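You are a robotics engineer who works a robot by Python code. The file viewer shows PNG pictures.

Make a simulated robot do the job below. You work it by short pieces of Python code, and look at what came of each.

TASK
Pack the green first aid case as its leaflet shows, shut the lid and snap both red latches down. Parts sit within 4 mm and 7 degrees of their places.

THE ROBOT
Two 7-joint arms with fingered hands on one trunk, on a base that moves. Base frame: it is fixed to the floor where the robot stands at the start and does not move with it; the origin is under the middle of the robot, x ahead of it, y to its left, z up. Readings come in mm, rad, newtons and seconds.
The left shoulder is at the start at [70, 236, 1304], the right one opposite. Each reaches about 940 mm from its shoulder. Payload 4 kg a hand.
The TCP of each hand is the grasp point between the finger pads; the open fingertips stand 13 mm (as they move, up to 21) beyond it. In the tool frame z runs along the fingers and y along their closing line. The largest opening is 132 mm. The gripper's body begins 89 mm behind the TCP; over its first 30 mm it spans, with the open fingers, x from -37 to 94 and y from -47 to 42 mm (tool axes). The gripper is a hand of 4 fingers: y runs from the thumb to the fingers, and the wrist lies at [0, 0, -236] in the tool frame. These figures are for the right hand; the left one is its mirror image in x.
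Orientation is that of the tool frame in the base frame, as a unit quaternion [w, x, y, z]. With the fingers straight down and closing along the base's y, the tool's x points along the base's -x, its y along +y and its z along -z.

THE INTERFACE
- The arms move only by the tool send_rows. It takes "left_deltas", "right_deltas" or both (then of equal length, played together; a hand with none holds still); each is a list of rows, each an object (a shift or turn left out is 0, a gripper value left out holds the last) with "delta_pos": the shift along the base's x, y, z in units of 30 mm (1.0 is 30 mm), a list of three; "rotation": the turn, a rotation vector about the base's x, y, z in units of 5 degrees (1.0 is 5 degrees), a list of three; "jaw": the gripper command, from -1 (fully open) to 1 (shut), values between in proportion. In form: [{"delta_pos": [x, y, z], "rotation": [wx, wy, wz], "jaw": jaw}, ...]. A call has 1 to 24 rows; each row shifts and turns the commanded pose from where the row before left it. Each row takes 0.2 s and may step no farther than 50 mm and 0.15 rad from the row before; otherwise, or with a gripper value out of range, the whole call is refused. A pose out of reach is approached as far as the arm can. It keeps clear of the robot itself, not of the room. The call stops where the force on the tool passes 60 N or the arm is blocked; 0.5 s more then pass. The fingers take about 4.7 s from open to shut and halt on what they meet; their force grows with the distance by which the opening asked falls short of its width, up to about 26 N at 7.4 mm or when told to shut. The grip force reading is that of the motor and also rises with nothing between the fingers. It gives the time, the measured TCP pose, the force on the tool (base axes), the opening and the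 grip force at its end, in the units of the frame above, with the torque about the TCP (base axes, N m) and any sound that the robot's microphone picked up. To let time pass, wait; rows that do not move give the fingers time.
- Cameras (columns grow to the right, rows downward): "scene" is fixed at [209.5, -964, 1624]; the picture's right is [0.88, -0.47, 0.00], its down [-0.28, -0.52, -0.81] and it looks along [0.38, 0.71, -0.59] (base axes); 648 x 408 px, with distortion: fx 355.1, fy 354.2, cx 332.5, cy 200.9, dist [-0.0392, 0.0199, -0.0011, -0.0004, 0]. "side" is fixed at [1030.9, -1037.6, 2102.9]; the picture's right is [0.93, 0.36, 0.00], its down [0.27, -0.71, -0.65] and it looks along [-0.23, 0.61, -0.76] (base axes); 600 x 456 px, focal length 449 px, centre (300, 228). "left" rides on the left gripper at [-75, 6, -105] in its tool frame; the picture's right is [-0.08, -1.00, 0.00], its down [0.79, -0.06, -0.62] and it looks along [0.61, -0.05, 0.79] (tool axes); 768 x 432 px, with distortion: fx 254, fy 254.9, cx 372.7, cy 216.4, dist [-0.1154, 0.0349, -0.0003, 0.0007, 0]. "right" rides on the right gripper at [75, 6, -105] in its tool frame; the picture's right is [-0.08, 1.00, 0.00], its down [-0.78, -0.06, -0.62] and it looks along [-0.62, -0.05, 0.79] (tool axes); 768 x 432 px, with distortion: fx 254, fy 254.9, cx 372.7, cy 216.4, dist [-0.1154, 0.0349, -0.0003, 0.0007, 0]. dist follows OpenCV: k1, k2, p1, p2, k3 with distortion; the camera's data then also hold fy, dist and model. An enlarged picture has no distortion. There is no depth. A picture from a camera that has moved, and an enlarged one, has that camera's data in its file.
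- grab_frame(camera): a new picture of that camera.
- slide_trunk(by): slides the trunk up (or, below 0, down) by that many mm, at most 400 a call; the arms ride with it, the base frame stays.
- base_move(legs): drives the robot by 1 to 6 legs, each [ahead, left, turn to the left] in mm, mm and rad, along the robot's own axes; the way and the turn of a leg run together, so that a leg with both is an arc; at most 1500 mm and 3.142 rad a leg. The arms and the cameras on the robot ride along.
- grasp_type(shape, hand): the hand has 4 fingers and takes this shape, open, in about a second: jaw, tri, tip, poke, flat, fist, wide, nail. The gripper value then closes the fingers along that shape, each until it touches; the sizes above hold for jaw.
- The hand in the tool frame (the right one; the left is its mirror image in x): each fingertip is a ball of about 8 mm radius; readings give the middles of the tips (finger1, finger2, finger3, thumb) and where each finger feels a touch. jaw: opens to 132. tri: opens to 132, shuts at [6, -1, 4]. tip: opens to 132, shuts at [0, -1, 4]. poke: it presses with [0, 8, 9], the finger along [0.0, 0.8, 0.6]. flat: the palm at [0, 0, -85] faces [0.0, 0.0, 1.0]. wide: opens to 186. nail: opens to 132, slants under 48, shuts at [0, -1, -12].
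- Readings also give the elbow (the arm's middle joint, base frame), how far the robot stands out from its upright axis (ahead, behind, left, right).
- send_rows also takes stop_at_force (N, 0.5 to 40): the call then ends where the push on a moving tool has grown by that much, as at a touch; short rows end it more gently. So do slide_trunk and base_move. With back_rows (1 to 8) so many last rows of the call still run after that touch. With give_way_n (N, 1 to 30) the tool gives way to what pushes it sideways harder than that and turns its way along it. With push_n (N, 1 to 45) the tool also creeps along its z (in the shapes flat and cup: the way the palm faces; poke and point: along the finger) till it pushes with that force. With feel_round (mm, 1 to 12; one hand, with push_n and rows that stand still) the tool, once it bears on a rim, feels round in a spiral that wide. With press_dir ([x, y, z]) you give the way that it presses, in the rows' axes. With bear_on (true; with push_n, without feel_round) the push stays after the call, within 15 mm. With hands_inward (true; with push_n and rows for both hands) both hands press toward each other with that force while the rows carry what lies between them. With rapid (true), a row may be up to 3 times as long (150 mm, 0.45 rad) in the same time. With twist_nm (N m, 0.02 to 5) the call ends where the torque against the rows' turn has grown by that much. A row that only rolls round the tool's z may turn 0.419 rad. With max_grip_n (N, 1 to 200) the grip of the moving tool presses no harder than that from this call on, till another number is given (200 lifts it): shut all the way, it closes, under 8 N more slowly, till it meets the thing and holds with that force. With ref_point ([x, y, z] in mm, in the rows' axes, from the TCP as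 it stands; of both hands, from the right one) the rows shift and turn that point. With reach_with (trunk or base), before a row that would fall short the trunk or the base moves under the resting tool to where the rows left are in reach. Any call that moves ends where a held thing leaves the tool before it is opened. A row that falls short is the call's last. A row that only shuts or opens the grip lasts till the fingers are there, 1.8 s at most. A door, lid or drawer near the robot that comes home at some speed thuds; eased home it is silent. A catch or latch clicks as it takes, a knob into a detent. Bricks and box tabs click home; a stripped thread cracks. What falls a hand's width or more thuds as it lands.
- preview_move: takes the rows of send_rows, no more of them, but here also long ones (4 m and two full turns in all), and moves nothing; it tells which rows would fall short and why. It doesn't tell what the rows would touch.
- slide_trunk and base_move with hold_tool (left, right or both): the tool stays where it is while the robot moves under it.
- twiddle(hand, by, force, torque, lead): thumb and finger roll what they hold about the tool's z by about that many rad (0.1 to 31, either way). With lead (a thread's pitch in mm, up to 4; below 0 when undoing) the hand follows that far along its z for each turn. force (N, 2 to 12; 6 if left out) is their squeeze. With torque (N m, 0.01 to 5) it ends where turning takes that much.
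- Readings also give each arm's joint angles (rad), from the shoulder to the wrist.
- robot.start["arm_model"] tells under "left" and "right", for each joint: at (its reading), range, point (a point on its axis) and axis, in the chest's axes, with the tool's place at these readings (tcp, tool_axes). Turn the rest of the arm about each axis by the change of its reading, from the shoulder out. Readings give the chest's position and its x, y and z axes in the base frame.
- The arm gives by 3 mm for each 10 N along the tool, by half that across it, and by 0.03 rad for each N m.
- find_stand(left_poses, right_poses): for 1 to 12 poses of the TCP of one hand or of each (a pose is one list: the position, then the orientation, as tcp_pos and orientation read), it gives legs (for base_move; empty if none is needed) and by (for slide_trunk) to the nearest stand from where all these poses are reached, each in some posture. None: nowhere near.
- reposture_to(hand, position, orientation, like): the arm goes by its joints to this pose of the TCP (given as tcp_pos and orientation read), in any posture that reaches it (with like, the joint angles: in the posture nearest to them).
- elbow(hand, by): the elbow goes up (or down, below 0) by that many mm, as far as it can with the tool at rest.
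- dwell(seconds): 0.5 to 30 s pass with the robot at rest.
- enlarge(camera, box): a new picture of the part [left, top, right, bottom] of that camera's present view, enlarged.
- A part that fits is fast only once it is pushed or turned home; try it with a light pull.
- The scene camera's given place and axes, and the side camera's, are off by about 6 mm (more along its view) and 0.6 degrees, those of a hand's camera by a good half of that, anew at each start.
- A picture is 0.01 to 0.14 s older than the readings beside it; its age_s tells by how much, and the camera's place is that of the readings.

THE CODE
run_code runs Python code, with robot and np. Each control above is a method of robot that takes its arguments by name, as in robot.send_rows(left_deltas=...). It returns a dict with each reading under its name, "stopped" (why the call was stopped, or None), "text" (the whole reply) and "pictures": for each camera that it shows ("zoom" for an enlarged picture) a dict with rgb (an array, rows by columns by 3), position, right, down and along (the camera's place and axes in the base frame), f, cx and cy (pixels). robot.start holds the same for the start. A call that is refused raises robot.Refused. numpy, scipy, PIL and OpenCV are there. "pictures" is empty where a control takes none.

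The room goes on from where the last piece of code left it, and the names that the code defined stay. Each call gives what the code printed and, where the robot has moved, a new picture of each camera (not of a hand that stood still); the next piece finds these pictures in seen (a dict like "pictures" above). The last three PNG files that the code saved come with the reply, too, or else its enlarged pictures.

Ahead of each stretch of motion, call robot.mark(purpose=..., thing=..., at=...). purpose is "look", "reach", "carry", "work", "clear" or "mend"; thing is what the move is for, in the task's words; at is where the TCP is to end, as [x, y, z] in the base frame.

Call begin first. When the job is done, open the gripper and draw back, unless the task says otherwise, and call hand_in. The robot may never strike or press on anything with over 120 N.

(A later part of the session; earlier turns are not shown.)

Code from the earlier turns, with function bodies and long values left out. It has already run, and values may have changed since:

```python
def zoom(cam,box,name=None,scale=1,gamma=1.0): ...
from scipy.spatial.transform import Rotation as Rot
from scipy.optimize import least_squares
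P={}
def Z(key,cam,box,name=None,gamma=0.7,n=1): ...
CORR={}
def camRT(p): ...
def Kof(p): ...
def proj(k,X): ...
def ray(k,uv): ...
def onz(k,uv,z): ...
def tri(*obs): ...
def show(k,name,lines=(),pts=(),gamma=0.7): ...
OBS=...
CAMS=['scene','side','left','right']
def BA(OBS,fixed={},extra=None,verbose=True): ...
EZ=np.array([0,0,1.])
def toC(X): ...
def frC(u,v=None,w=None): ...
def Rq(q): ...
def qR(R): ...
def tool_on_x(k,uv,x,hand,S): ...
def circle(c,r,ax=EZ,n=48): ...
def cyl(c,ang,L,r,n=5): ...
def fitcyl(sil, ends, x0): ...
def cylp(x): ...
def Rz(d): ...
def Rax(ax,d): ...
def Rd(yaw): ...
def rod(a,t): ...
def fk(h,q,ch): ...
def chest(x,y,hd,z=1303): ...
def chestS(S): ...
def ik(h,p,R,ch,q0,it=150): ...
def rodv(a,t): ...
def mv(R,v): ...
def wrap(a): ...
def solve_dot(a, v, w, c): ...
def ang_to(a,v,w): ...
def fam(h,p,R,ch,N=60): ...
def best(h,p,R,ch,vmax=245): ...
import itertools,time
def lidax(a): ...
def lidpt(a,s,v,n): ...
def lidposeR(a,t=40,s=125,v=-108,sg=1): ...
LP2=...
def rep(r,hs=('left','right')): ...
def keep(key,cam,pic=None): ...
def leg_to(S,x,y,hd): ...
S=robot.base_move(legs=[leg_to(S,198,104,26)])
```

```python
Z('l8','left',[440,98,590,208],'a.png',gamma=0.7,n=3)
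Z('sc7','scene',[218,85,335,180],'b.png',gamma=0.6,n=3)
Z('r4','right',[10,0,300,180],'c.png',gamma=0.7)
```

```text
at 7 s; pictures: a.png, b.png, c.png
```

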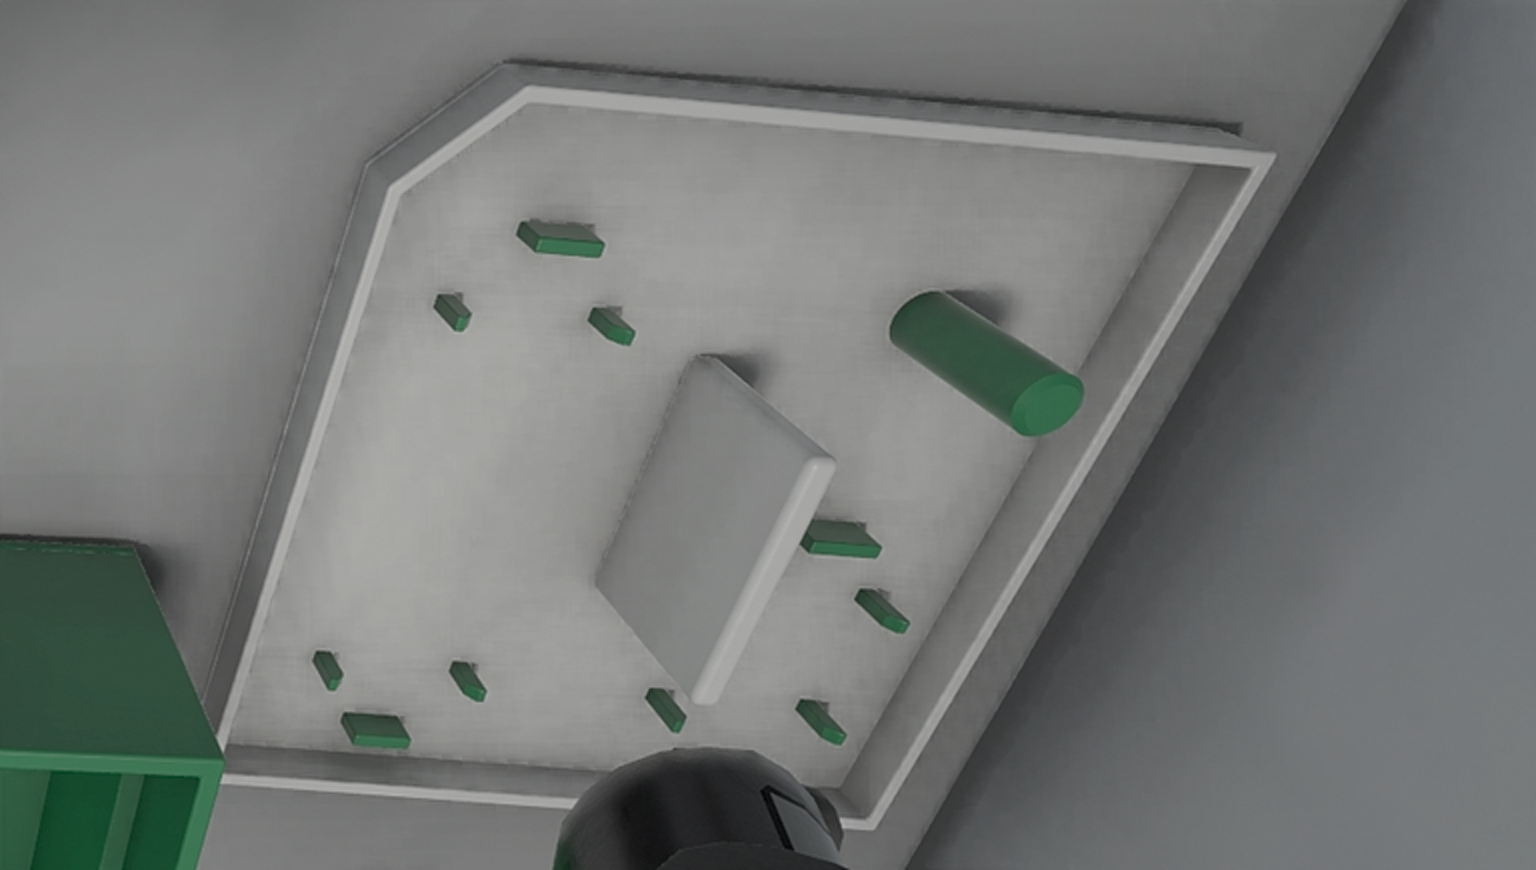

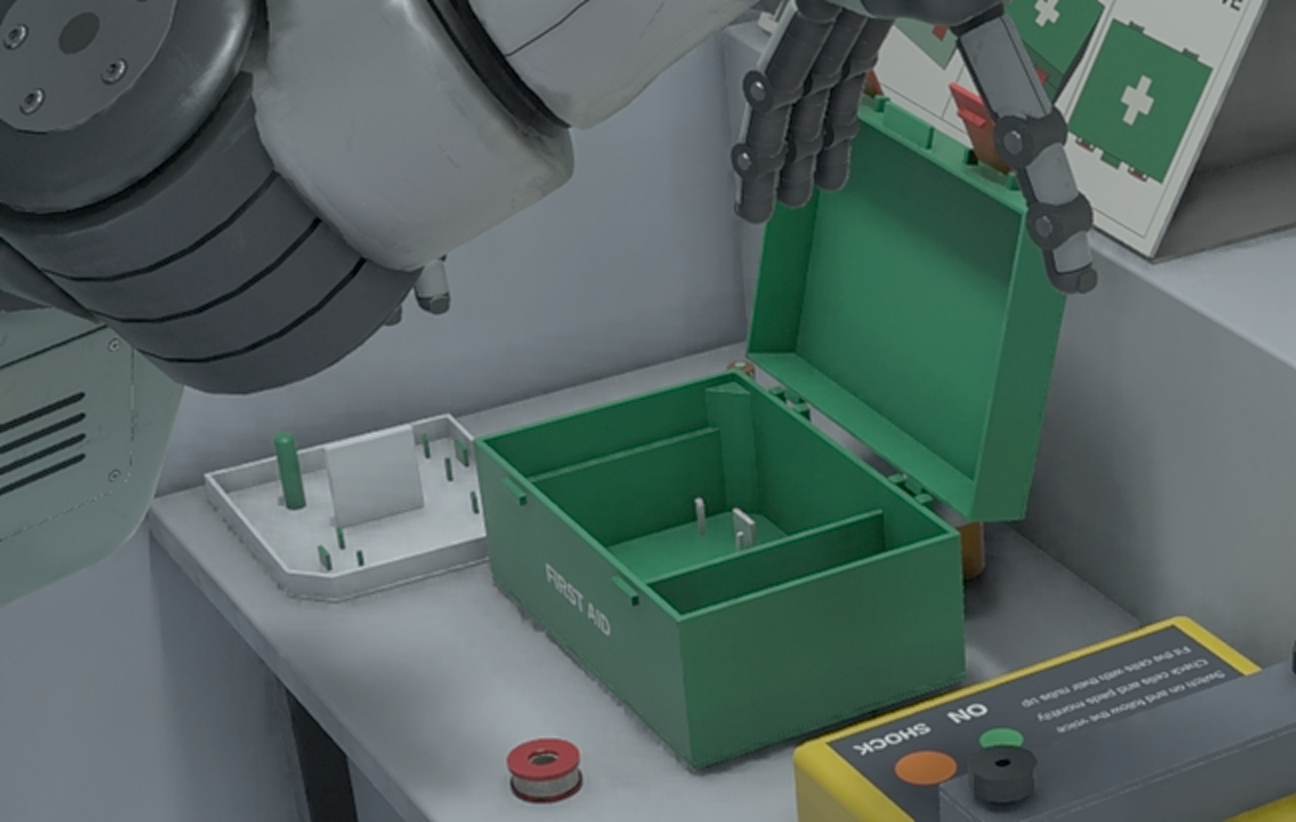

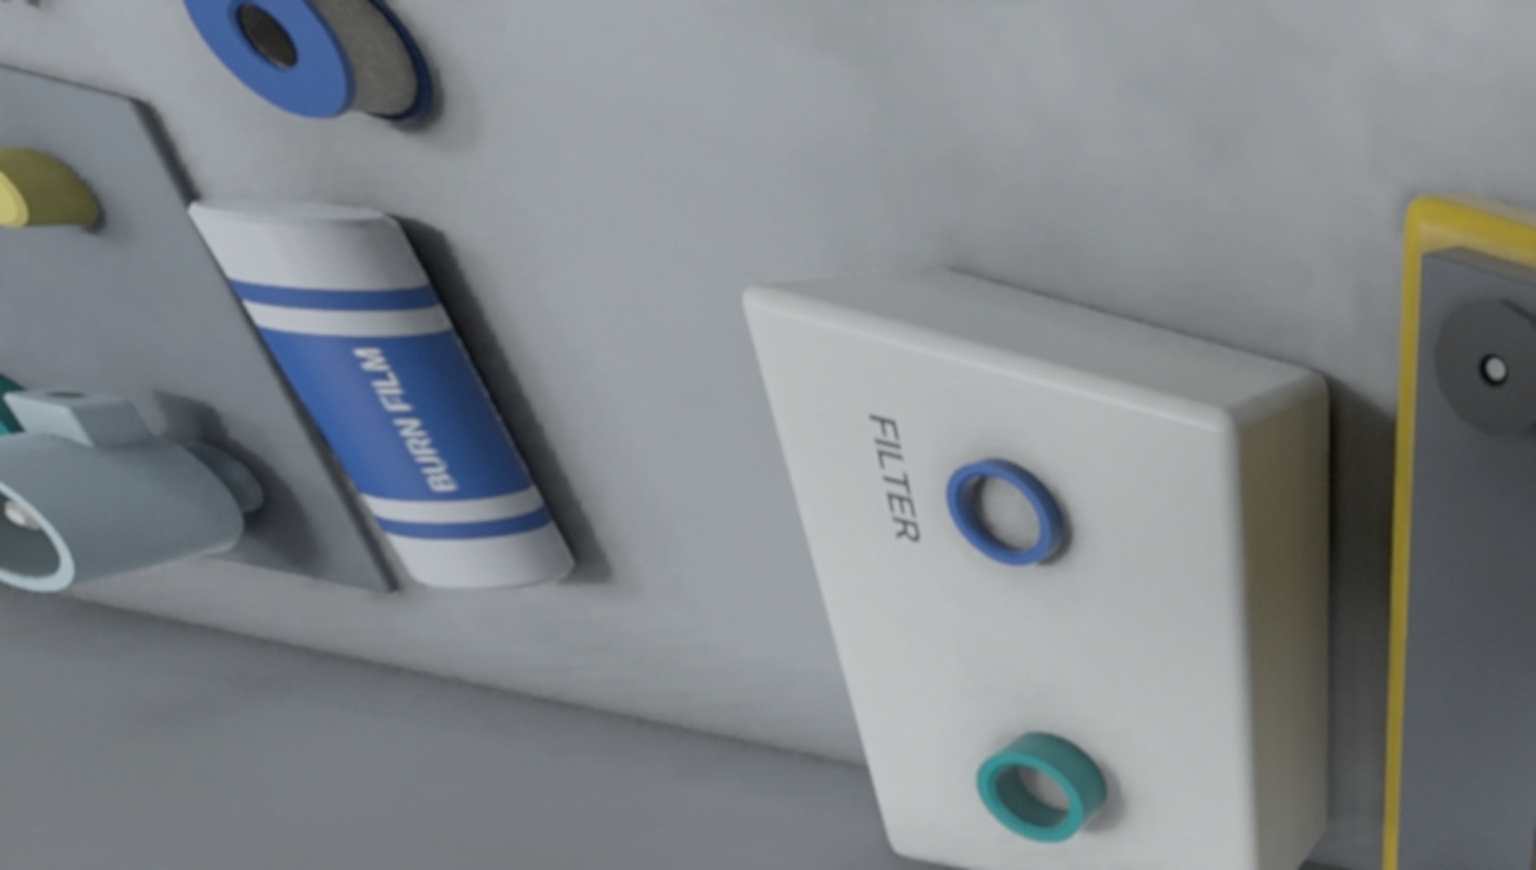

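```python
def add(n,*o): OBS.setdefault(n,[]).extend(o)
add('cFR',('l6',(163,238)),('r3',(551,357)),('sc7',(680,620)))
add('cFL',('l6',(1376,291)),('l3',(1322,238)),('r3',(1197,555)),('sc7',(474,439)))
add('cBR',('l6',(300,777)),('r3',(320,802)),('sc7',(961,532)))
add('cBL',('l6',(1232,810)),('l3',(1131,661)),('sd3',(847,324)),('sc7',(737,370)))
add('cFRb',('l6',(287,52)),('l3',(193,357)),('r3',(456,312)),('sc7',(692,771)))
add('cFLb',('l6',(1294,98)),('l3',(1030,103)))
add('cBRb',('r3',(277,703)))
add('rttop',('l3',(294,174)),('l7',(137,302)),('r3',(665,120)),('sc7',(544,757)))
add('tFL',('l8',(1276,154)),('sd8',(293,175)))
add('tC1',('l8',(526,86)),('l4',(1108,174)),('r3',(1394,232)),('sd8',(108,588)))
add('tC2',('l8',(388,186)),('l4',(953,312)),('r3',(1293,278)),('sd8',(178,665)))
add('tBL',('l8',(874,829)),('r3',(1268,724)),('sd8',(1029,299)))
add('peg',('l8',(1047,403)),('sd8',(439,191)),('sc1',(355,250)))
add('bttop',('r4',(267,36))); add('filt',('r4',(997,516))); add('mat1',('r4',(134,100))); add('mat4',('r4',(390,590))); add('knob',('r4',(1493,369))); add('shock',('r3',(35,389)))
add('div',('l6',(598,726)),('r2',(892,724)),('sc4',(648,540)),('r3',(482,808)))
add('frameBL',('l6',(897,528)),('l3',(688,525)),('sd7',(775,562)))
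add('frameFL',('r3',(781,517)),('sd7',(333,491)))
add('endB',('l6',(1040,558)),('l3',(824,511)),('sd7',(832,430)),('r2',(1146,564)))
add('endF',('r3',(902,514)),('sd7',(313,347)))
add('postBR',('l6',(958,526)),('l3',(757,508)),('sd7',(746,476)))
add('postBL',('l6',(1136,532)),('l3',(921,467)),('sd7',(786,332)))
add('postFR',('r3',(826,540)),('sd7',(359,412)))
add('postFL',('r3',(933,571)),('sd7',(405,272)))
add('ledgeL',('l6',(1195,680)),('l3',(1035,567)),('sd7',(918,192)))
add('chamf1',('l6',(1228,734)),('l3',(1119,604)),('sd7',(917,91)))
add('chamf2',('l6',(1147,778)),('l3',(1037,655)))
add('batt',('l6',(1506,565)),('l3',(1314,388)),('sd7',(855,22)),('r3',(990,804)))
PC={}
def gid(p): return (p['cam'],)+tuple(np.round(p['position'],1)) if p['cam'] in('left','right') else None
def camRT(p):
    if '_R' not in p:
        R=np.array([p['right'],p['down'],p['along']],float).T; U,_,Vt=np.linalg.svd(R); p['_R']=U@Vt
    R=p['_R']; t=np.array(p['position'],float)
    c=CORR.get(p.get('cam'),np.zeros(6))+PC.get(gid(p),0)
    return R@Rot.from_rotvec(c[3:]).as_matrix(),t+R@c[:3]
def BA(OBS,fixed={},extra=None,verbose=True):
    names=[n for n in OBS if n not in fixed]
    G=sorted({gid(P[k]) for n in OBS for k,_ in OBS[n]}-{None}); sc=np.array([1,1,1,1000,1000,1000.]); nb=6*(4+len(G))
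    x0=np.concatenate([CORR.get(c,np.zeros(6))*sc for c in CAMS]+[PC.get(g,np.zeros(6))*sc for g in G]+[tri(*OBS[n])[0] for n in names])
    byk={}
    for n in OBS:
        for k,uv in OBS[n]: byk.setdefault(k,[]).append((n,uv))
    def res(x):
        r=[]
        for i,c in enumerate(CAMS):
            v=x[6*i:6*i+6]; CORR[c]=v/sc; r.append(v/(np.array([4,4,7,7,7,7.]) if c in('scene','side') else np.array([2,2,3,4,4,4])))
        for i,g in enumerate(G):
            v=x[24+6*i:30+6*i]; PC[g]=v/sc; r.append(v/np.array([.5,.5,.5,1.2,1.2,1.2]))
        pts={n:x[nb+3*j:nb+3+3*j] for j,n in enumerate(names)}; pts.update(fixed)
        for k,l in byk.items():
            p=P[k]; u=proj(k,[pts[n] for n,_ in l])
            r.append(((u-np.array([uv for _,uv in l]))/(max(1.2,p['f']*2*0.00025) if p['cam'] in('scene','side') else 1.7)).ravel())
        if extra: r.append(np.array(extra(pts)))
        res.pts=pts
        return np.concatenate(r)
    s=least_squares(res,x0,loss='soft_l1',max_nfev=15); res(s.x); pts=res.pts
    if verbose:
        for c in CAMS: print(c,CORR[c][:3],np.degrees(CORR[c][3:]))
        for g in G: print(g[0],PC[g][:3],np.degrees(PC[g][3:]))
    return pts
def extra(p):
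    z=[p[n][2] for n in('cFRb','cFLb','cBRb','cpDb','cpCb','cpAb')]; return (np.array(z)-np.mean(z))/0.7
t0=time.time(); PT=BA(OBS,extra=extra); print(time.time()-t0)
TZ=np.mean([PT[n][2] for n in('cFRb','cFLb','cBRb','cpDb','cpCb','cpAb')])
d=(PT['cFL']+PT['cBL']-PT['cFR']-PT['cBR']); d2=(PT['cBR']+PT['cBL']-PT['cFR']-PT['cFL']); th=np.arctan2(-d[0],d[1]); print(TZ,np.degrees(th),np.degrees(np.arctan2(d2[1],d2[0])))
CU=np.array([np.cos(th),np.sin(th),0]); CV=np.array([-np.sin(th),np.cos(th),0]); CY=np.degrees(th)
C0=(PT['cFL']+PT['cBL']+PT['cFR']+PT['cBR'])/4; C0[2]=TZ; print(C0)
for n in OBS: print(n,PT[n],toC(PT[n]),[round(float(np.linalg.norm(proj(k,PT[n])[0]-np.array(uv))),1) for k,uv in OBS[n]])
```

```text
scene [-1.81  3.06 -3.49] [-0.08 -0.62 -0.28]
side [-0.97  0.75  4.08] [0.08 0.07 0.1 ]
left [-2.67 -0.8  -2.65] [ 0.02 -0.23 -0.09]
right [ 0.23 -0.42 -0.75] [ 0.06 -0.12 -0.45]
left [-0.1   0.08  0.25] [-0.05 -0.   -0.05]
left [-0.   -0.01 -0.42] [ 0.02 -0.   -0.03]
left [-0.1  -0.12  0.06] [ 0.01 -0.03  0.03]
right [-0.23  0.36 -0.34] [-0.01 -0.02 -0.06]
right [ 0.44 -0.51  0.26] [0.   0.01 0.04]
2.0884838104248047
819.2814951565829 6.617640309273199 6.723510139543336
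[666.53 408.16 819.28]
cpA [ 550.93 -154.09  858.54] [-179.62 -545.18   39.25] [0.8, 0.2, 1.0]
cpB [ 637.9  -152.5   859.32] [ -93.05 -553.63   40.04] [0.4, 0.5, 0.4]
cpC [ 638.73 -199.23  859.56] [ -97.61 -600.14   40.28] [0.3, 0.3, 0.2]
cpD [ 551.98 -201.35  858.66] [-184.02 -592.25   39.37] [0.5, 0.7, 1.3]
cpDb [ 552.21 -201.55  819.3 ] [-183.82 -592.47    0.02] [1.0, 0.8, 1.9]
cpCb [ 638.54 -198.72  818.93] [ -97.74 -599.61   -0.35] [0.8, 1.2]
cpAb [ 551.12 -154.37  819.26] [-179.47 -545.49   -0.02] [0.1, 0.3]
bbtop [ 661.08 -315.61  922.02] [ -88.82 -718.33  102.74] [0.4, 0.4, 0.2]
bttop [ 724.88 -307.53  843.94] [ -24.51 -717.65   24.66] [0.1, 0.4, 0.8, 0.7]
yel [ 796.95 -402.98  844.03] [  36.07 -820.77   24.75] [1.6, 1.0, 0.9]
mat1 [ 763.8  -373.25  822.77] [   6.57 -787.42    3.49] [0.7, 0.8, 1.7, 3.2, 0.4]
mat2 [ 791.22 -579.32  823.32] [  10.06 -995.27    4.04] [0.5, 0.4]
mat3 [ 937.77 -559.21  824.01] [ 157.95 -992.18    4.73] [0.5, 0.6]
mat4 [ 910.55 -353.32  824.  ] [ 154.64 -784.53    4.72] [0.4, 0.6, 1.5]
air [ 761.52 -148.8   866.75] [  30.18 -564.19   47.46] [0.6, 0.6]
bcap [ 806.27 -472.07  850.92] [  37.37 -890.47   31.64] [0.7, 0.9, 0.8]
filt [756.47 -83.32 913.83] [  32.71 -498.57   94.55] [0.2, 3.6, 1.6]
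rttop [533.27 306.06 830.82] [-144.13  -86.06   11.54] [1.2, 1.3, 1.9, 1.7, 1.1, 2.4, 3.4, 1.6]
cFR [601.44 279.92 903.38] [ -79.43 -119.89   84.1 ] [0.6, 2.3, 1.8, 1.1, 0.6, 1.6]
cBR [759.18 298.77 904.03] [  79.43 -119.34   84.75] [0.6, 3.8, 1.8, 1.2, 0.6, 2.4, 3.2, 1.5]
cFL [573.83 517.81 903.28] [-79.44 119.6   83.99] [1.3, 1.6, 1.9, 2.4, 0.3, 1.1, 0.3, 0.4]
cFRb [600.89 280.24 818.97] [ -79.94 -119.51   -0.32] [0.6, 1.2, 2.1, 0.9, 3.4, 1.2, 1.0, 2.3, 1.4]
cBRb [758.72 299.14 819.37] [  79.02 -118.92    0.09] [1.0, 0.4, 1.4, 0.7, 2.6]
tFL [459.   693.27 831.5 ] [-173.29  307.12   12.22] [1.0, 0.7, 0.5, 0.3, 1.1]
tC1 [470.4  553.9  831.64] [-178.03  167.37   12.36] [1.6, 4.1, 1.8, 0.8, 1.8, 0.6, 1.0]
tC2 [490.92 537.07 831.34] [-159.58  148.28   12.06] [1.6, 1.7, 0.2, 1.2, 2.1, 0.8, 0.6]
tBL [607.92 704.8  832.13] [-24.03 301.42  12.84] [1.2, 0.4, 0.4, 0.9, 1.0]
lidTR [ 833.68  304.92 1056.69] [ 154.14 -121.81  237.41] [0.7, 0.9]
lidRR [ 801.67  304.02 1062.12] [ 122.25 -119.02  242.84] [0.9, 1.4]
lidHT [796.47 301.07 902.12] [ 116.74 -121.35   82.84] [0.9, 1.0]
lidHR [765.98 298.31 909.31] [  86.14 -120.59   90.03] [0.8, 0.5, 2.9]
shock [668.81 141.78 877.54] [ -28.43 -264.87   58.26] [0.1, 0.4, 0.5]
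knob [665.05  47.39 932.87] [ -43.04 -358.2   113.59] [0.5, 0.3, 0.6]
cBL [731.65 536.16 903.09] [ 79.44 119.64  83.81] [1.8, 1.5, 0.8, 1.4]
cFLb [573.03 517.69 819.85] [-80.25 119.58   0.57] [0.4, 1.0]
peg [500.53 656.74 861.5 ] [-136.24  266.06   42.22] [1.2, 1.7, 1.1]
div [747.21 371.74 885.6 ] [ 75.95 -45.48  66.32] [1.2, 2.7, 1.7, 0.6]
frameBL [710.2  445.27 834.22] [47.66 31.83 14.94] [0.3, 0.2, 0.3]
frameFL [615.73 430.77 837.41] [-47.85  28.31  18.12] [2.9, 2.0]
endB [710.54 485.81 839.06] [52.67 72.06 19.78] [0.7, 0.4, 0.4, 2.9]
endF [598.5  467.78 843.49] [-60.7   67.07  24.21] [3.1, 2.5]
postBR [698.79 459.88 842.93] [38.01 47.65 23.65] [1.7, 0.9, 0.9]
postBL [693.1  508.15 843.28] [37.92 96.26 24.  ] [0.6, 1.0, 1.9]
postFR [616.05 445.31 847.85] [-45.86  42.71  28.57] [3.1, 2.4]
postFL [610.57 493.06 848.4 ] [-45.8   90.78  29.12] [3.1, 3.4]
ledgeL [714.79 525.63 874.73] [ 61.48 111.12  55.45] [1.7, 1.4, 1.1]
chamf1 [710.75 529.99 897.06] [ 57.97 115.92  77.77] [0.2, 0.4, 0.4]
chamf2 [730.35 514.32 897.01] [75.63 98.1  77.73] [0.6, 0.5]
batt [679.5  605.28 853.2 ] [ 35.61 194.31  33.91] [1.3, 1.4, 2.7, 5.1]
at 7 s; pictures: none, as the robot has not moved
```

```python
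def onh(k,uv,h): return toC(onz(k,uv,TZ+h))
def fitring(obs,x0,h=None):
    def res(x):
        return [np.hypot(*(onh(k,uv,x[3] if h is None else h)[:2]-x[:2]))-x[2] for k,uv in obs]
    s=least_squares(res,x0); return s.x,np.abs(s.fun).max()
print('rear outer',fitring([('l6',(383,517)),('l6',(556,536)),('l6',(465,463)),('l6',(478,592)),('r3',(479,660)),('r3',(440,616)),('r3',(402,722))],[37,-82,22,35]))
print('front outer',fitring([('l6',(323,275)),('l6',(548,295)),('l6',(450,376)),('l6',(365,347)),('r3',(599,460)),('r3',(550,402)),('r3',(500,555)),('sd7',(290,692))],[-35,-82,27,35]))
for h in (35,):
    print('rear inner',fitring([('l6',(401,519)),('l6',(539,534)),('l6',(466,475)),('l6',(476,578))],[37,-82,19,35],h))
    print('front inner',fitring([('l6',(342,275)),('l6',(530,295)),('l6',(450,357))],[-35,-82,22,35],h))
for uv in [(698,521),(710,511),(888,517),(897,528),(691,279),(704,279),(903,288),(916,288)]: print('frame',onh('l6',uv,15))
for uv in [(632,695),(608,695),(608,275),(583,275),(1195,680),(1214,670),(1283,306),(1303,306)]: print('ledge',onh('l6',uv,55.5))
for uv in [(590,726),(605,726)]: print('div',onh('l6',uv,66.3))
for uv in [(1004,563),(1077,564),(1004,554)]: print('end',onh('l6',uv,19.8))
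print('endF',onh('r3',(902,514),19.8),onh('sd7',(313,347),19.8))
bf,e=fitcyl([('sd1',(750,655)),('sd1',(950,678)),('sd1',(742,783)),('sd1',(942,805)),('sc2',(985,402)),('sc2',(1110,316)),('sc2',(1052,516)),('sc2',(1188,420)),('r4',(434,296)),('r4',(548,512)),('r4',(236,288)),('r4',(379,522))],[('sc2',(955,499),-1),('sd1',(686,715),-1),('sd1',(1007,746),1)],[823,-290,0.3,110,21]); print('film',bf,np.degrees(bf[2]),e)
for a in (683,829):
    t,v=ray('l6',(a,808)); t=toC(t); v=np.array([v@CU,v@CV,v[2]]); print('amber side',t+v*(136-t[0])/v[0])
```

```text
rear outer (array([ 38.58, -81.91,  22.87,  32.98]), np.float64(0.5895720044343591))
front outer (array([-37.9 , -82.07,  26.37,  33.59]), np.float64(0.49487474037935186))
rear inner (array([ 36.04, -81.27,  17.92,  35.  ]), np.float64(0.0023860902812344875))
front inner (array([-40.54, -81.43,  21.82,  35.  ]), np.float64(1.5890559978970487e-07))
frame [ 47.95 -23.52  15.  ]
frame [ 44.13 -20.15  15.  ]
frame [43.77 29.05 15.  ]
frame [47.66 31.76 15.  ]
frame [-31.21 -23.91  15.  ]
frame [-31.38 -20.69  15.  ]
frame [-31.25  28.75  15.  ]
frame [-31.41  31.98  15.  ]
ledge [ 75.38 -38.12  55.5 ]
ledge [ 75.72 -44.56  55.5 ]
ledge [-57.21 -37.85  55.5 ]
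ledge [-56.93 -43.31  55.5 ]
ledge [ 61.79 111.52  55.5 ]
ledge [ 57.78 115.9   55.5 ]
ledge [-56.7  111.07  55.5 ]
ledge [-56.92 115.49  55.5 ]
div [ 76.2 -47.9  66.3]
div [ 75.99 -43.95  66.3 ]
end [54.86 62.06 19.8 ]
end [54.18 82.44 19.8 ]
end [51.51 61.73 19.8 ]
endF [-60.7   71.96  19.8 ] [-61.12  71.95  19.8 ]
film [ 823.65 -309.7     0.24  107.87   20.79] 13.772004856293592 0.9568347274469033
amber side [136.   -26.99  43.42]
amber side [136.    16.3   41.53]
at 7 s; pictures: none, as the robot has not moved
```

```python
from scipy.spatial.transform import Slerp
from scipy.ndimage import gaussian_filter1d
def pose(h,r=None):
    r=r or S; return np.array(r[h+'_tcp_pos'],float),Rq(r[h+'_orientation'])
CMD={h:pose(h) for h in('left','right')}
def J(mm): return float(np.clip(1-2*mm/132,-1,1))
def plan(start,wps,step=38,n=None,blend=22,rstep=0.115):
    ps=[start[0]];Rs=[start[1]]
    for w in wps:
        p,R=w if isinstance(w,tuple) and len(w)==2 else (w,None)
        ps.append(np.array(p,float));Rs.append(Rs[-1] if R is None else R)
    ps=np.array(ps); RR=Rot.from_matrix(Rs)
    L=np.maximum(np.linalg.norm(np.diff(ps,axis=0),axis=1),(RR[1:]*RR[:-1].inv()).magnitude()*step/rstep)+1e-6
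    s=np.r_[0,np.cumsum(L)]; M=401; ss=np.linspace(0,s[-1],M)
    X=np.array([np.interp(ss,s,ps[:,i]) for i in range(3)]).T; Q=Slerp(s,RR)(ss).as_quat()
    for i in range(1,M):
        if Q[i]@Q[i-1]<0: Q[i]*=-1
    Y=np.c_[X,Q]
    if len(wps)>1 and blend:
        E=np.r_[2*Y[0]-Y[:0:-1],Y,2*Y[-1]-Y[-2::-1]]; Y=gaussian_filter1d(E,min(90,blend/(ss[1])),axis=0)[M-1:2*M-1]
    if n is None: n=int(min(24,max(2,np.ceil(s[-1]/step+3 if s[-1]>step else 1+2*s[-1]/step))))
    w=np.minimum(1,np.minimum(np.arange(n)+0.8,n-np.arange(n)-0.4)/3.2); f=np.cumsum(w)/w.sum()*s[-1]
    Yn=np.array([np.interp(f,ss,Y[:,i]) for i in range(7)]).T
    return [(y[:3],Rot.from_quat(y[3:]).as_matrix()) for y in Yn]
def torows(start,path,jaw=None,jaw_at=0):
    rows=[];p0,Rp=start
    for i,(p,R) in enumerate(path):
        row={'delta_pos':((p-p0)/30).tolist(),'rotation':(np.degrees(Rot.from_matrix(R@Rp.T).as_rotvec())/5).tolist()}
        if jaw is not None and i>=jaw_at: row['jaw']=jaw
        rows.append(row);p0,Rp=p,R
    return rows
def after(r,ends):
    global S
    S=r
    for h,e in ends.items():
        m=pose(h); print(h,'err',m[0]-e[0],np.degrees(Rot.from_matrix(m[1]@e[1].T).as_rotvec()))
        CMD[h]=m if (r['stopped'] or np.linalg.norm(m[0]-e[0])>4) else e
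    rep(r,list(ends)); known=set(robot.start.keys()); ex={k:r[k] for k in r if k not in known}
    if ex: print(ex)
    return r
def go(h,wps,jaw=None,jaw_at=0,step=38,n=None,blend=22,dry=False,pre=True,**kw):
    path=plan(CMD[h],wps,step,n,blend); rows=torows(CMD[h],path,jaw,jaw_at)
    if pre or dry:
        t=robot.preview_move(**{h+'_deltas':rows})['text']
        if dry or not t.startswith('every row is in reach'):
            print('PREVIEW',t); 
            if dry: print(toC([p for p,_ in path]).round()); return path
            raise RuntimeError('not in reach')
    return after(robot.send_rows(**{h+'_deltas':rows},**kw),{h:path[-1]})
def grip(h,jaw,n=1,**kw):
    return after(robot.send_rows(**{h+'_deltas':[{'jaw':jaw}]*n},**kw),{h:CMD[h]})
fp=np.array([bf[0],bf[1],TZ+21]); fR=Rd(np.degrees(bf[2]))
robot.mark(purpose='reach',thing='burn film roll',at=(fp+EZ*12).tolist())
go('right',[([808,-275,1030],Rd(15)),(fp+EZ*70,fR)],jaw=J(62),blend=40)
Z('r5','right',[200,40,560,330],'a.png'); show('r5','a.png',cylp(bf))
Z('t1','scene',[370,160,450,260],'b.png');
```

```text
PREVIEW right hand would fall short: row 9, 10, 11, 12, 13 (row 9: joint 3, 5 at its end (1 is at the shoulder); short by 22.0 mm and 0.0 rad; another posture of the arm reaches the last pose; with reach_with the robot looks for a place from which the rows are in reach)
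right fingertips at the last pose, as now bent (base frame): [[781.0, -244.0, 906.0], [803.0, -239.0, 906.0], [826.0, -233.0, 906.0], [839.0, -384.0, 907.0]]
Traceback (most recent call last):
  File "code24", line 55, in <module>
    go('right',[([808,-275,1030],Rd(15)),(fp+EZ*70,fR)],jaw=J(62),blend=40)
    ~~^^^^^^^^^^^^^^^^^^^^^^^^^^^^^^^^^^^^^^^^^^^^^^^^^^^^^^^^^^^^^^^^^^^^^
  File "code24", line 49, in go
    raise RuntimeError('not in reach')
RuntimeError: not in reach
at 7 s; pictures: scene, side
```

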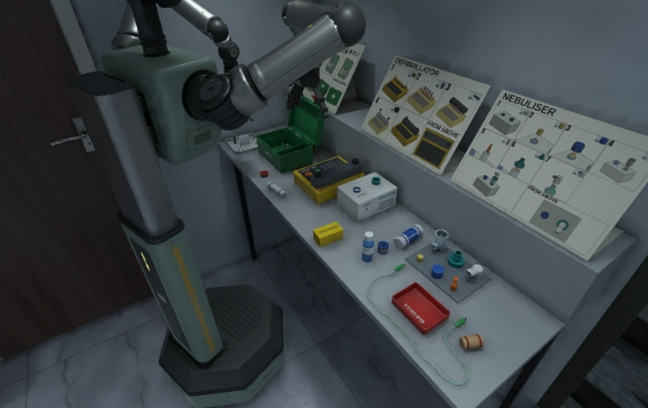

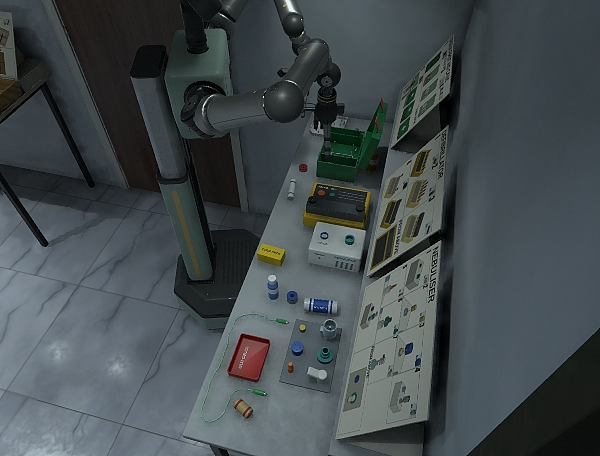

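```python
def marg(h,p,R,ch=None,vmax=999):
    b=best(h,p,R,ch or chestS(S),vmax); return -1 if b is None else b[10]
for xy in [(676,129),(700,50),(720,-50),(760,-150),(790,-230),(823,-310),(600,-50),(595,-177),(661,-316),(725,-308)]:
    print(xy,np.array([marg('right',[*xy,z],Rd(12)) for z in range(850,1160,30)]))
print(list(range(850,1160,30)))
for xy in [(760,-150),(790,-230),(823,-310),(595,-177),(661,-316)]:
    print('tilt',xy,np.array([marg('right',[*xy,z],Rax([0,1,0],-10)@Rd(12)) for z in range(850,1160,30)]),np.array([marg('right',[*xy,z],Rax([1,0,0],-10)@Rd(12)) for z in range(850,1160,30)]))
```

```text
(676, 129) [0.4  0.4  0.39 0.37 0.35 0.35 0.35 0.35 0.35 0.34 0.33]
(700, 50) [0.4  0.36 0.35 0.32 0.3  0.3  0.27 0.25 0.25 0.24 0.21]
(720, -50) [0.39 0.35 0.3  0.25 0.2  0.16 0.15 0.1  0.1  0.05 0.05]
(760, -150) [0.35 0.3  0.37 0.4  0.39 0.41 0.39 0.37 0.35 0.29 0.26]
(790, -230) [0.35 0.39 0.53 0.55 0.52 0.49 0.45 0.4  0.37 0.33 0.29]
(823, -310) [0.37 0.35 0.49 0.58 0.55 0.5  0.46 0.42 0.39 0.35 0.3 ]
(600, -50) [ 0.2   0.13  0.07  0.02 -1.   -1.   -1.   -1.   -1.   -1.   -1.  ]
(595, -177) [ 0.22  0.16  0.1   0.05  0.01 -1.   -1.   -1.   -1.   -1.   -1.  ]
(661, -316) [0.59 0.54 0.5  0.46 0.43 0.41 0.39 0.35 0.3  0.25 0.2 ]
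(725, -308) [0.72 0.68 0.63 0.59 0.54 0.5  0.45 0.4  0.35 0.3  0.26]
[850, 880, 910, 940, 970, 1000, 1030, 1060, 1090, 1120, 1150]
tilt (760, -150) [0.45 0.41 0.43 0.4  0.38 0.36 0.35 0.34 0.34 0.35 0.34] [0.29 0.23 0.17 0.12 0.16 0.16 0.15 0.14 0.12 0.07 0.04]
tilt (790, -230) [0.5  0.66 0.62 0.58 0.55 0.54 0.5  0.45 0.42 0.39 0.35] [0.3  0.27 0.35 0.38 0.41 0.4  0.37 0.34 0.3  0.25 0.22]
tilt (823, -310) [0.52 0.73 0.7  0.65 0.6  0.57 0.53 0.49 0.45 0.4  0.35] [0.3  0.27 0.39 0.5  0.47 0.45 0.4  0.36 0.33 0.3  0.25]
tilt (595, -177) [ 0.13  0.07  0.   -1.   -1.   -1.   -1.   -1.   -1.   -1.   -1.  ] [ 0.2   0.13  0.07  0.02 -1.   -1.   -1.   -1.   -1.   -1.   -1.  ]
tilt (661, -316) [0.49 0.45 0.4  0.36 0.33 0.3  0.29 0.28 0.28 0.25 0.2 ] [0.52 0.47 0.43 0.39 0.35 0.33 0.32 0.31 0.27 0.23 0.2 ]
at 7 s; pictures: none, as the robot has not moved
```

```python
def lst(h,p,R,ch=None,N=120,k=12):
    F=fam(h,p,R,ch or chestS(S),N); F=F[F[:,1]<1.75]
    if not len(F): print('none'); return F
    F=F[np.argsort(F[:,2])]; print(p); print(F[np.linspace(0,len(F)-1,min(k,len(F))).astype(int)]); return F
for p in [[720,-50,1020],[760,-150,1000],[790,-230,980],[823,-310,950],[823,-310,850],[661,-316,920],[661,-316,1000]]:
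    lst('right',p,Rd(12),k=9)
```

```text
[720, -50, 1020]
[[   2.42    1.08   -2.54    2.16   -1.22    0.2     1.16  603.36 -294.83 1421.33    0.03]
 [   2.34    1.12   -2.42    2.16   -1.29    0.18    1.15  605.85 -301.08 1403.31    0.15]
 [   2.19    1.18   -2.22    2.15   -1.39    0.15    1.14  609.   -307.33 1378.43    0.07]
 [   2.05    1.21   -2.04    2.14   -1.47    0.13    1.13  611.22 -310.38 1359.27    0.  ]
 [   2.25   -0.36    2.28    2.19    0.87    0.28    1.67  556.97  123.7  1495.47    0.04]
 [   2.31   -0.31    2.36    2.19    0.78    0.3     1.65  556.43  106.48 1513.      0.09]
 [   2.35   -0.27    2.42    2.2     0.7     0.31    1.63  556.22   92.62 1524.94    0.13]
 [   2.4    -0.22    2.49    2.2     0.6     0.33    1.61  556.22   73.02 1539.15    0.08]
 [   2.44   -0.16    2.55    2.21    0.51    0.34    1.58  556.54   52.32 1551.35    0.01]]
[760, -150, 1000]
[[   2.45    1.34   -2.56    1.96   -1.39    0.12    0.77  567.09 -352.26 1360.14    0.  ]
 [   1.75   -0.23    1.73    1.96    1.39    0.12    1.63  641.62  103.42 1360.13    0.07]
 [   1.89   -0.2     1.88    1.99    1.22    0.19    1.59  637.61   91.54 1402.32    0.21]
 [   2.02   -0.15    2.02    2.      1.05    0.25    1.55  632.41   73.02 1440.6     0.25]
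 [   2.13   -0.09    2.15    2.02    0.87    0.3     1.5   626.32   48.97 1474.02    0.31]
 [   2.24   -0.02    2.27    2.03    0.7     0.34    1.44  619.64   20.45 1501.98    0.3 ]
 [   2.33    0.07    2.37    2.04    0.53    0.37    1.38  612.65  -11.55 1524.12    0.19]
 [   2.41    0.16    2.47    2.05    0.36    0.39    1.32  605.63  -46.14 1540.19    0.09]
 [   2.49    0.25    2.56    2.06    0.18    0.4     1.26  598.81  -82.47 1550.06    0.  ]]
[790, -230, 980]
[[   2.33    1.48   -2.43    1.73   -1.47    0.05    0.45  547.42 -371.86 1322.5     0.  ]
 [   1.68    0.02    1.71    1.74    1.42    0.08    1.61  681.55   28.2  1334.95    0.05]
 [   1.83    0.05    1.87    1.77    1.22    0.19    1.55  677.35   16.41 1382.1     0.25]
 [   1.97    0.1     2.01    1.8     1.02    0.28    1.48  670.03   -3.28 1423.43    0.44]
 [   2.11    0.17    2.15    1.83    0.8     0.36    1.39  659.04  -32.39 1461.64    0.42]
 [   2.22    0.24    2.26    1.85    0.6     0.41    1.31  647.68  -62.7  1487.84    0.3 ]
 [   2.32    0.32    2.37    1.86    0.41    0.44    1.22  635.48  -95.91 1506.66    0.2 ]
 [   2.41    0.41    2.46    1.87    0.21    0.46    1.13  622.98 -131.04 1518.11    0.1 ]
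 [   2.5     0.52    2.56    1.87   -0.01    0.47    1.03  609.05 -171.75 1522.23    0.  ]]
[823, -310, 950]
[[   2.32    1.45   -2.56    1.43   -1.34    0.11    0.18  552.24 -368.47 1323.7     0.01]
 [  -0.82    1.69    0.58    1.43   -1.34    0.11    0.18  552.24 -368.47 1323.7     0.12]
 [   1.68    0.29    1.81    1.44    1.32    0.13    1.64  699.78  -62.79 1329.36    0.15]
 [   1.84    0.33    1.98    1.49    1.1     0.29    1.53  693.78  -78.85 1375.34    0.37]
 [   1.99    0.39    2.13    1.54    0.85    0.41    1.4   682.12 -103.97 1415.45    0.44]
 [   2.12    0.46    2.25    1.57    0.63    0.48    1.27  668.97 -130.48 1442.05    0.32]
 [   2.23    0.54    2.36    1.59    0.41    0.53    1.14  654.49 -159.3  1460.28    0.21]
 [   2.32    0.62    2.46    1.61    0.18    0.56    1.02  639.44 -189.57 1470.56    0.11]
 [   2.42    0.72    2.56    1.61   -0.06    0.56    0.88  622.72 -224.03 1472.92    0.  ]]
[823, -310, 850]
[[   1.93    1.35   -2.55    1.36   -0.97    0.2     0.26  581.57 -346.18 1311.79    0.02]
 [   0.32    1.27   -0.37    1.22   -1.44   -0.25   -0.04  548.74 -354.54 1205.24    0.02]
 [   0.22    0.44    0.6     1.42    0.65   -1.93   -2.66  505.73 -191.56 1008.97    0.07]
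 [   0.26    0.35    0.78    1.47    0.16   -1.9    -2.34  505.36 -165.5  1000.45    0.1 ]
 [   0.33    0.3     0.94    1.46   -0.31   -1.91   -2.03  517.13 -145.84 1001.92    0.1 ]
 [   0.43    0.28    1.1     1.4    -0.78   -1.95   -1.71  539.73 -132.65 1012.86    0.06]
 [   1.41    0.31    1.86    1.27    1.29   -0.07    1.78  696.04  -71.25 1243.43    0.17]
 [   1.75    0.46    2.27    1.39    0.83    0.28    1.46  698.32 -115.65 1335.89    0.3 ]
 [   1.99    0.66    2.56    1.46    0.33    0.43    1.13  676.79 -181.92 1385.57    0.01]]
[661, -316, 920]
[[   1.48    0.22    1.74    1.97    1.47   -0.14    1.18  696.73  -39.02 1267.48    0.  ]
 [   1.67    0.26    1.86    2.      1.24   -0.04    1.13  699.23  -52.12 1325.95    0.22]
 [   1.85    0.32    1.97    2.03    1.02    0.04    1.07  692.78  -75.56 1379.64    0.44]
 [   2.04    0.4     2.07    2.05    0.78    0.11    0.99  676.25 -111.04 1430.03    0.47]
 [   2.21    0.49    2.14    2.06    0.55    0.15    0.91  654.44 -149.04 1464.93    0.42]
 [   2.38    0.59    2.2     2.07    0.33    0.18    0.84  627.61 -190.64 1488.73    0.36]
 [   2.56    0.7     2.25    2.07    0.09    0.19    0.75  593.68 -238.75 1501.38    0.31]
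 [   2.68    0.77    2.27    2.07   -0.06    0.19    0.69  572.04 -267.56 1501.82    0.29]
 [   2.78    0.83    2.27    2.07   -0.18    0.19    0.65  553.62 -291.04 1498.09    0.18]]
[661, -316, 1000]
[[   1.69    0.21    1.6     2.06    1.47    0.08    1.1   696.1   -36.6  1341.47    0.  ]
 [   1.85    0.22    1.7     2.08    1.27    0.15    1.06  687.61  -44.05 1391.8     0.2 ]
 [   2.03    0.25    1.8     2.1     1.05    0.22    1.01  671.21  -61.37 1443.25    0.41]
 [   2.19    0.29    1.89    2.12    0.85    0.26    0.96  651.62  -83.49 1482.58    0.39]
 [   2.35    0.34    1.97    2.13    0.63    0.3     0.9   625.33 -114.44 1518.19    0.38]
 [   2.5     0.4     2.04    2.14    0.43    0.33    0.84  599.34 -146.13 1541.38    0.37]
 [   2.66    0.48    2.11    2.15    0.21    0.35    0.78  568.46 -185.06 1557.36    0.31]
 [   2.8     0.55    2.15    2.15    0.01    0.35    0.72  540.56 -221.4  1562.3     0.17]
 [   2.96    0.64    2.2     2.15   -0.21    0.35    0.65  509.82 -262.8  1557.35    0.01]]
at 7 s; pictures: none, as the robot has not moved
```

```python
def best(h,p,R,ch,vmax=245):
    F=fam(h,p,R,ch); F=F[(F[:,2]<0.8)&(F[:,4]<0.0)&(F[:,1]<1.5)]
    if len(F): F=F[(toC(F[:,7:10])[:,1]<vmax)&(F[:,9]>1000)]
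    if not len(F): return None
    F[:,10]=np.minimum(F[:,10],1.5-F[:,1])
    return F[F[:,10].argmax()]
RP4=[('film',[823,-310,852],Rd(13.8)),('filmUp',[800,-280,975],Rd(13.8)),('overneb',[740,-100,990],Rd(10)),('filmP',frC(-4,70,36),Rax(CU,15)@Rd(CY)),('cp',[595,-177,860],Rd(1)),('cpUp',[620,-50,990],Rd(3)),('cpP',frC(0,4,45),Rd(CY)),('bb',[661,-316,925],Rd(0)),('bbUp',[650,-150,1010],Rd(0)),('bbP',frC(38,-82,105),Rd(CY))]
print([n for n,_,_ in RP4+LP2[1:]])
def ev(x,y,hd,z,RPs=None,LPs=None):
    ch=chest(x,y,hd,z); return [marg('right',p,R,ch) for n,p,R in (RP4 if RPs is None else RPs)]+[marg('left',p,R,ch,230) for n,p,R in (LP2[1:] if LPs is None else LPs)]
for hd in (0,5,10,15,20,25,30):
    for z in (1303,1380,1450): print(hd,z,np.array(ev(193.6,103,hd,z)))
res=np.array([[x,y,hd,z,toC(chest(x,y,hd,z)[0]+Rz(hd)@np.array([280,375,0]))[1]]+ev(x,y,hd,z) for x,y,hd,z in itertools.product([130,160,195,230,270],[100,140,180,220],[10,15,20,25,30],[1303,1380,1450])])
sc=res[:,5:15][:,[0,1,2,3,4,6,7,9]].min(1)
for r in res[np.argsort(-sc)][:20]: print(r[:5].round().astype(int),r[5:])
```

```text
['film', 'filmUp', 'overneb', 'filmP', 'cp', 'cpUp', 'cpP', 'bb', 'bbUp', 'bbP', 'amber', 'amberUp', 'amberP']
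0 1303 [ 0.4   0.29  0.35 -1.    0.37  0.36 -1.    0.28  0.3  -1.    0.4   0.05  0.35]
0 1380 [ 0.56  0.35  0.39 -1.    0.45  0.4  -1.    0.4   0.35 -1.    0.45 -1.    0.4 ]
0 1450 [ 0.57  0.42  0.42 -1.    0.55  0.4  -1.    0.46  0.4  -1.    0.55 -1.    0.45]
5 1303 [ 0.4   0.25  0.31 -1.    0.35  0.29 -1.    0.22  0.25 -1.    0.4   0.17  0.39]
5 1380 [ 0.5   0.35  0.36 -1.    0.47  0.36 -1.    0.26  0.3  -1.    0.45  0.12  0.41]
5 1450 [ 0.67  0.43  0.41 -1.    0.53  0.4  -1.    0.34  0.38 -1.    0.53  0.07  0.45]
10 1303 [ 0.4   0.23  0.3  -1.    0.26  0.22 -1.    0.03  0.2   0.05  0.4   0.24  0.4 ]
10 1380 [ 0.5   0.35  0.35 -1.    0.35  0.31 -1.    0.12  0.27  0.01  0.45  0.26  0.42]
10 1450 [ 0.7   0.44  0.4  -1.    0.44  0.4  -1.    0.25  0.35  0.02  0.51  0.19  0.45]
15 1303 [ 0.4   0.19  0.25 -1.    0.12  0.15 -1.    0.    0.1   0.2   0.4   0.3   0.4 ]
15 1380 [ 0.49  0.3   0.33 -1.    0.23  0.25 -1.    0.11  0.21  0.16  0.45  0.3   0.43]
15 1450 [ 0.66  0.38  0.4  -1.    0.35  0.37 -1.    0.23  0.28  0.13  0.5   0.34  0.45]
20 1303 [ 0.27  0.1   0.2   0.11  0.1   0.09  0.03 -1.   -1.    0.32  0.4   0.33  0.42]
20 1380 [0.36 0.18 0.3  0.04 0.23 0.19 0.04 0.16 0.08 0.3  0.43 0.35 0.43]
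20 1450 [ 0.63  0.26  0.4  -1.    0.36  0.32 -1.    0.25  0.14  0.25  0.37  0.35  0.45]
25 1303 [ 0.13 -1.    0.1   0.27  0.12  0.02  0.2  -1.   -1.    0.4   0.31  0.36  0.43]
25 1380 [ 0.25  0.05  0.22  0.19  0.26  0.13  0.14  0.05 -1.    0.4   0.28  0.39  0.44]
25 1450 [0.55 0.15 0.28 0.08 0.4  0.27 0.12 0.27 0.09 0.39 0.23 0.4  0.45]
30 1303 [ 0.1  -1.    0.    0.41  0.05 -1.    0.32 -1.   -1.    0.4   0.16  0.4   0.39]
30 1380 [ 0.24  0.05  0.06  0.36  0.22  0.08  0.29 -1.   -1.    0.41  0.15  0.4   0.38]
30 1450 [ 0.35  0.15  0.15  0.23  0.39  0.17  0.24  0.2   0.15  0.45 -1.    0.4   0.35]
[ 195  220   15 1450  279] [0.5  0.33 0.32 0.3  0.36 0.21 0.25 0.25 0.09 0.45 0.36 0.29 0.41]
[ 230  220   15 1450  275] [0.68 0.21 0.26 0.34 0.4  0.16 0.28 0.25 0.1  0.45 0.45 0.2  0.45]
[ 160  180   20 1450  261] [0.5  0.3  0.32 0.21 0.36 0.23 0.22 0.25 0.09 0.45 0.16 0.42 0.36]
[ 270  220   10 1450  250] [0.66 0.24 0.3  0.26 0.4  0.21 0.2  0.25 0.1  0.4  0.5  0.   0.44]
[ 195  180   20 1450  257] [0.68 0.19 0.26 0.28 0.4  0.19 0.25 0.27 0.1  0.45 0.29 0.35 0.4 ]
[ 195  220   20 1450  297] [0.59 0.19 0.18 0.44 0.4  0.11 0.36 0.28 0.13 0.45 0.23 0.38 0.34]
[ 230  220   10 1450  254] [0.66 0.35 0.38 0.21 0.35 0.3  0.18 0.24 0.1  0.39 0.5  0.13 0.45]
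[ 160  140   25 1450  236] [ 0.67  0.18  0.26  0.19  0.4   0.21  0.21  0.29  0.1   0.45 -1.    0.41  0.34]
[ 160  180   25 1450  276] [ 0.53  0.18  0.18  0.38  0.4   0.11  0.33  0.3   0.12  0.45 -1.    0.45  0.26]
[ 130  140   25 1380  240] [ 0.6   0.19  0.25  0.25  0.25  0.19  0.23  0.16 -1.    0.4  -1.    0.4   0.3 ]
[ 230  180   15 1450  235] [0.66 0.23 0.32 0.19 0.4  0.25 0.16 0.25 0.09 0.39 0.5  0.19 0.45]
[ 130  140   30 1450  251] [ 0.49  0.16  0.17  0.29  0.4   0.11  0.31  0.29  0.12  0.45 -1.    0.42  0.13]
[ 195  220   10 1450  258] [0.29 0.45 0.4  0.16 0.35 0.35 0.15 0.23 0.17 0.36 0.5  0.23 0.45]
[ 160  180   20 1380  261] [ 0.6   0.23  0.25  0.33  0.25  0.18  0.26  0.15 -1.    0.41  0.22  0.42  0.38]
[ 195  220   15 1380  279] [ 0.6   0.25  0.25  0.38  0.25  0.16  0.3   0.15 -1.    0.43  0.4   0.32  0.43]
[ 270  220   15 1450  271] [0.64 0.15 0.18 0.37 0.38 0.11 0.29 0.26 0.14 0.45 0.5  0.07 0.44]
[ 160  220   20 1380  301] [ 0.59  0.22  0.19  0.47  0.26  0.05  0.38  0.15 -1.    0.42  0.17  0.45  0.3 ]
[ 195  140   25 1450  232] [0.55 0.15 0.2  0.25 0.43 0.18 0.24 0.25 0.11 0.45 0.2  0.42 0.4 ]
[ 195  100   30 1450  204] [ 0.35  0.15  0.16  0.22  0.4   0.18  0.23  0.2   0.14  0.45 -1.    0.4   0.36]
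[ 160  100   30 1450  208] [ 0.55  0.15  0.21  0.17  0.4   0.2   0.21  0.25  0.1   0.45 -1.    0.4   0.3 ]
at 7 s; pictures: none, as the robot has not moved
```

```python
def pv(h,wps,dz=0,start=None,T=None):
    path=[(np.array(p,float)-EZ*dz,R) for p,R in wps]
    if T is not None: path=[T(p,R) for p,R in path]
    return robot.preview_move(**{h+'_deltas':torows(start or CMD[h],path)})['text'].split('\n')[0]
Rl15=Rax(CU,15)@Rd(CY)
seq1=[([790,-230,1010],Rd(15)),(fp+EZ*110,fR),(fp+EZ*12,fR),(fp+EZ*120,fR),([790,-190,1000],Rd(12)),([720,100,1000],Rd(9)),(frC(-4,50,160),Rl15),(frC(-4,70,36),Rl15),(frC(-4,40,150),Rl15),([640,50,990],Rd(3)),([595,-177,950],Rd(1)),([595,-177,860],Rd(1))]
seq2=[([640,50,990],Rd(3)),([595,-177,950],Rd(1)),([595,-177,860],Rd(1)),([595,-170,930],Rd(1)),([620,-20,1000],Rd(3)),(frC(0,4,160),Rd(CY)),(frC(0,4,45),Rd(CY)),(frC(0,4,150),Rd(CY)),([660,0,990],Rd(3)),([661,-316,980],Rd(0)),([661,-316,925],Rd(0)),([650,-280,980],Rd(0)),([640,-50,1070],Rd(3)),(frC(38,-82,230),Rd(CY)),(frC(38,-82,105),Rd(CY))]
for dz in (60,90,120,145): print(dz,pv('right',seq1,dz),'\n   ',pv('right',seq2,dz))
def Tstand(x,y,hd,z):
    c=chestS(S); n=chest(x,y,hd,z); h0=np.degrees(np.arctan2(c[1][1,0],c[1][0,0])); M=Rz(h0)@n[1].T
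    return lambda p,R:(c[0]+M@(p-n[0]),M@R)
```

```text
60 every row is in reach 
    right hand would fall short: row 14, 15 (row 14: joint 1, 2 at its end (1 is at the shoulder); short by 179.0 mm and 0.017 rad; another posture of the arm reaches the last pose; with reach_with the robot looks for a place from which the rows are in reach)
90 every row is in reach 
    every row is in reach
120 every row is in reach 
    every row is in reach
145 right hand would fall short: row 8 (row 8: the arm would meet the robot's body; short by 9.0 mm and 0.0 rad; another posture of the arm reaches the last pose; with reach_with the robot looks for a place from which the rows are in reach) 
    right hand would fall short: row 7 (row 7: the arm would meet the robot's body; short by 19.0 mm and 0.0 rad; another posture of the arm reaches the last pose; with reach_with the robot looks for a place from which the rows are in reach)
at 7 s; pictures: scene, side
```

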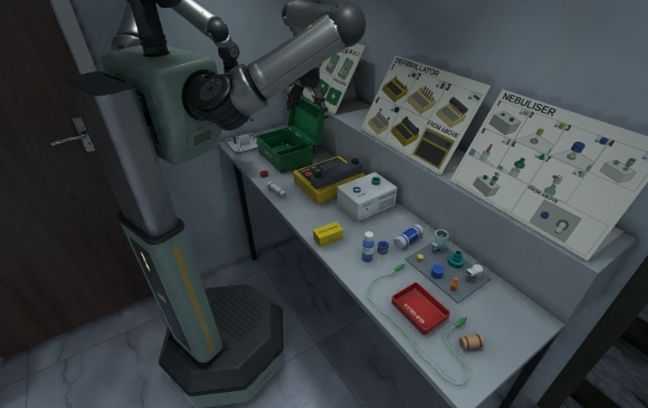

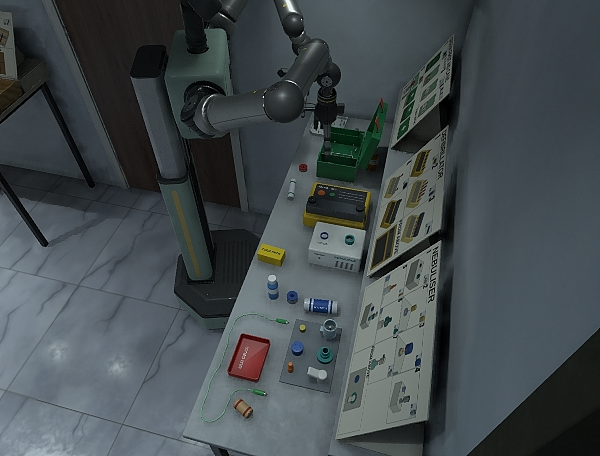

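```python
def resync():
    for h in('left','right'): CMD[h]=pose(h)
robot.mark(purpose='reach',thing='burn film roll',at=(fp+EZ*12).tolist())
S=robot.slide_trunk(by=100); resync(); print(S['chest position'])
go('right',[([800,-255,1020],Rd(15)),(fp+EZ*65,fR)],jaw=J(62),blend=40)
Z('r5','right',[200,40,560,330]); show('r5','a.png',cylp(bf))
Z('t1','scene',[370,160,450,260],'b.png');
Z('l9','left',[265,120,440,235],'c.png',gamma=0.6)
```

```text
[194.7, 103.0, 1403.8]
right err [-1.95  2.    0.62] [-0.11 -0.01  0.01]
t 13.9 stopped: None {}
right [ 821.7 -307.7  905.9] C [  71.64 -728.97   86.62] ypr [13.78  0.01 -0.11] F [-0.6, -0.4, 0.0] M [0.0, -0.01, 0.04] open 61.8 gf 0.2
   q [1.471, 1.358, -2.094, 1.297, -0.963, 0.136, 0.182] elbowC [-169.06 -738.5   555.32] tips [[23.2, 39.0, 4.9], [0.4, 38.9, 5.1], [-22.9, 38.9, 5.3], [0.0, -39.7, 3.3]] {}
{"right joints allow a turn about the tool's z of": [2.793, -3.142]}
at 14 s; pictures: scene, right, left, side, a.png, b.png, c.png
```

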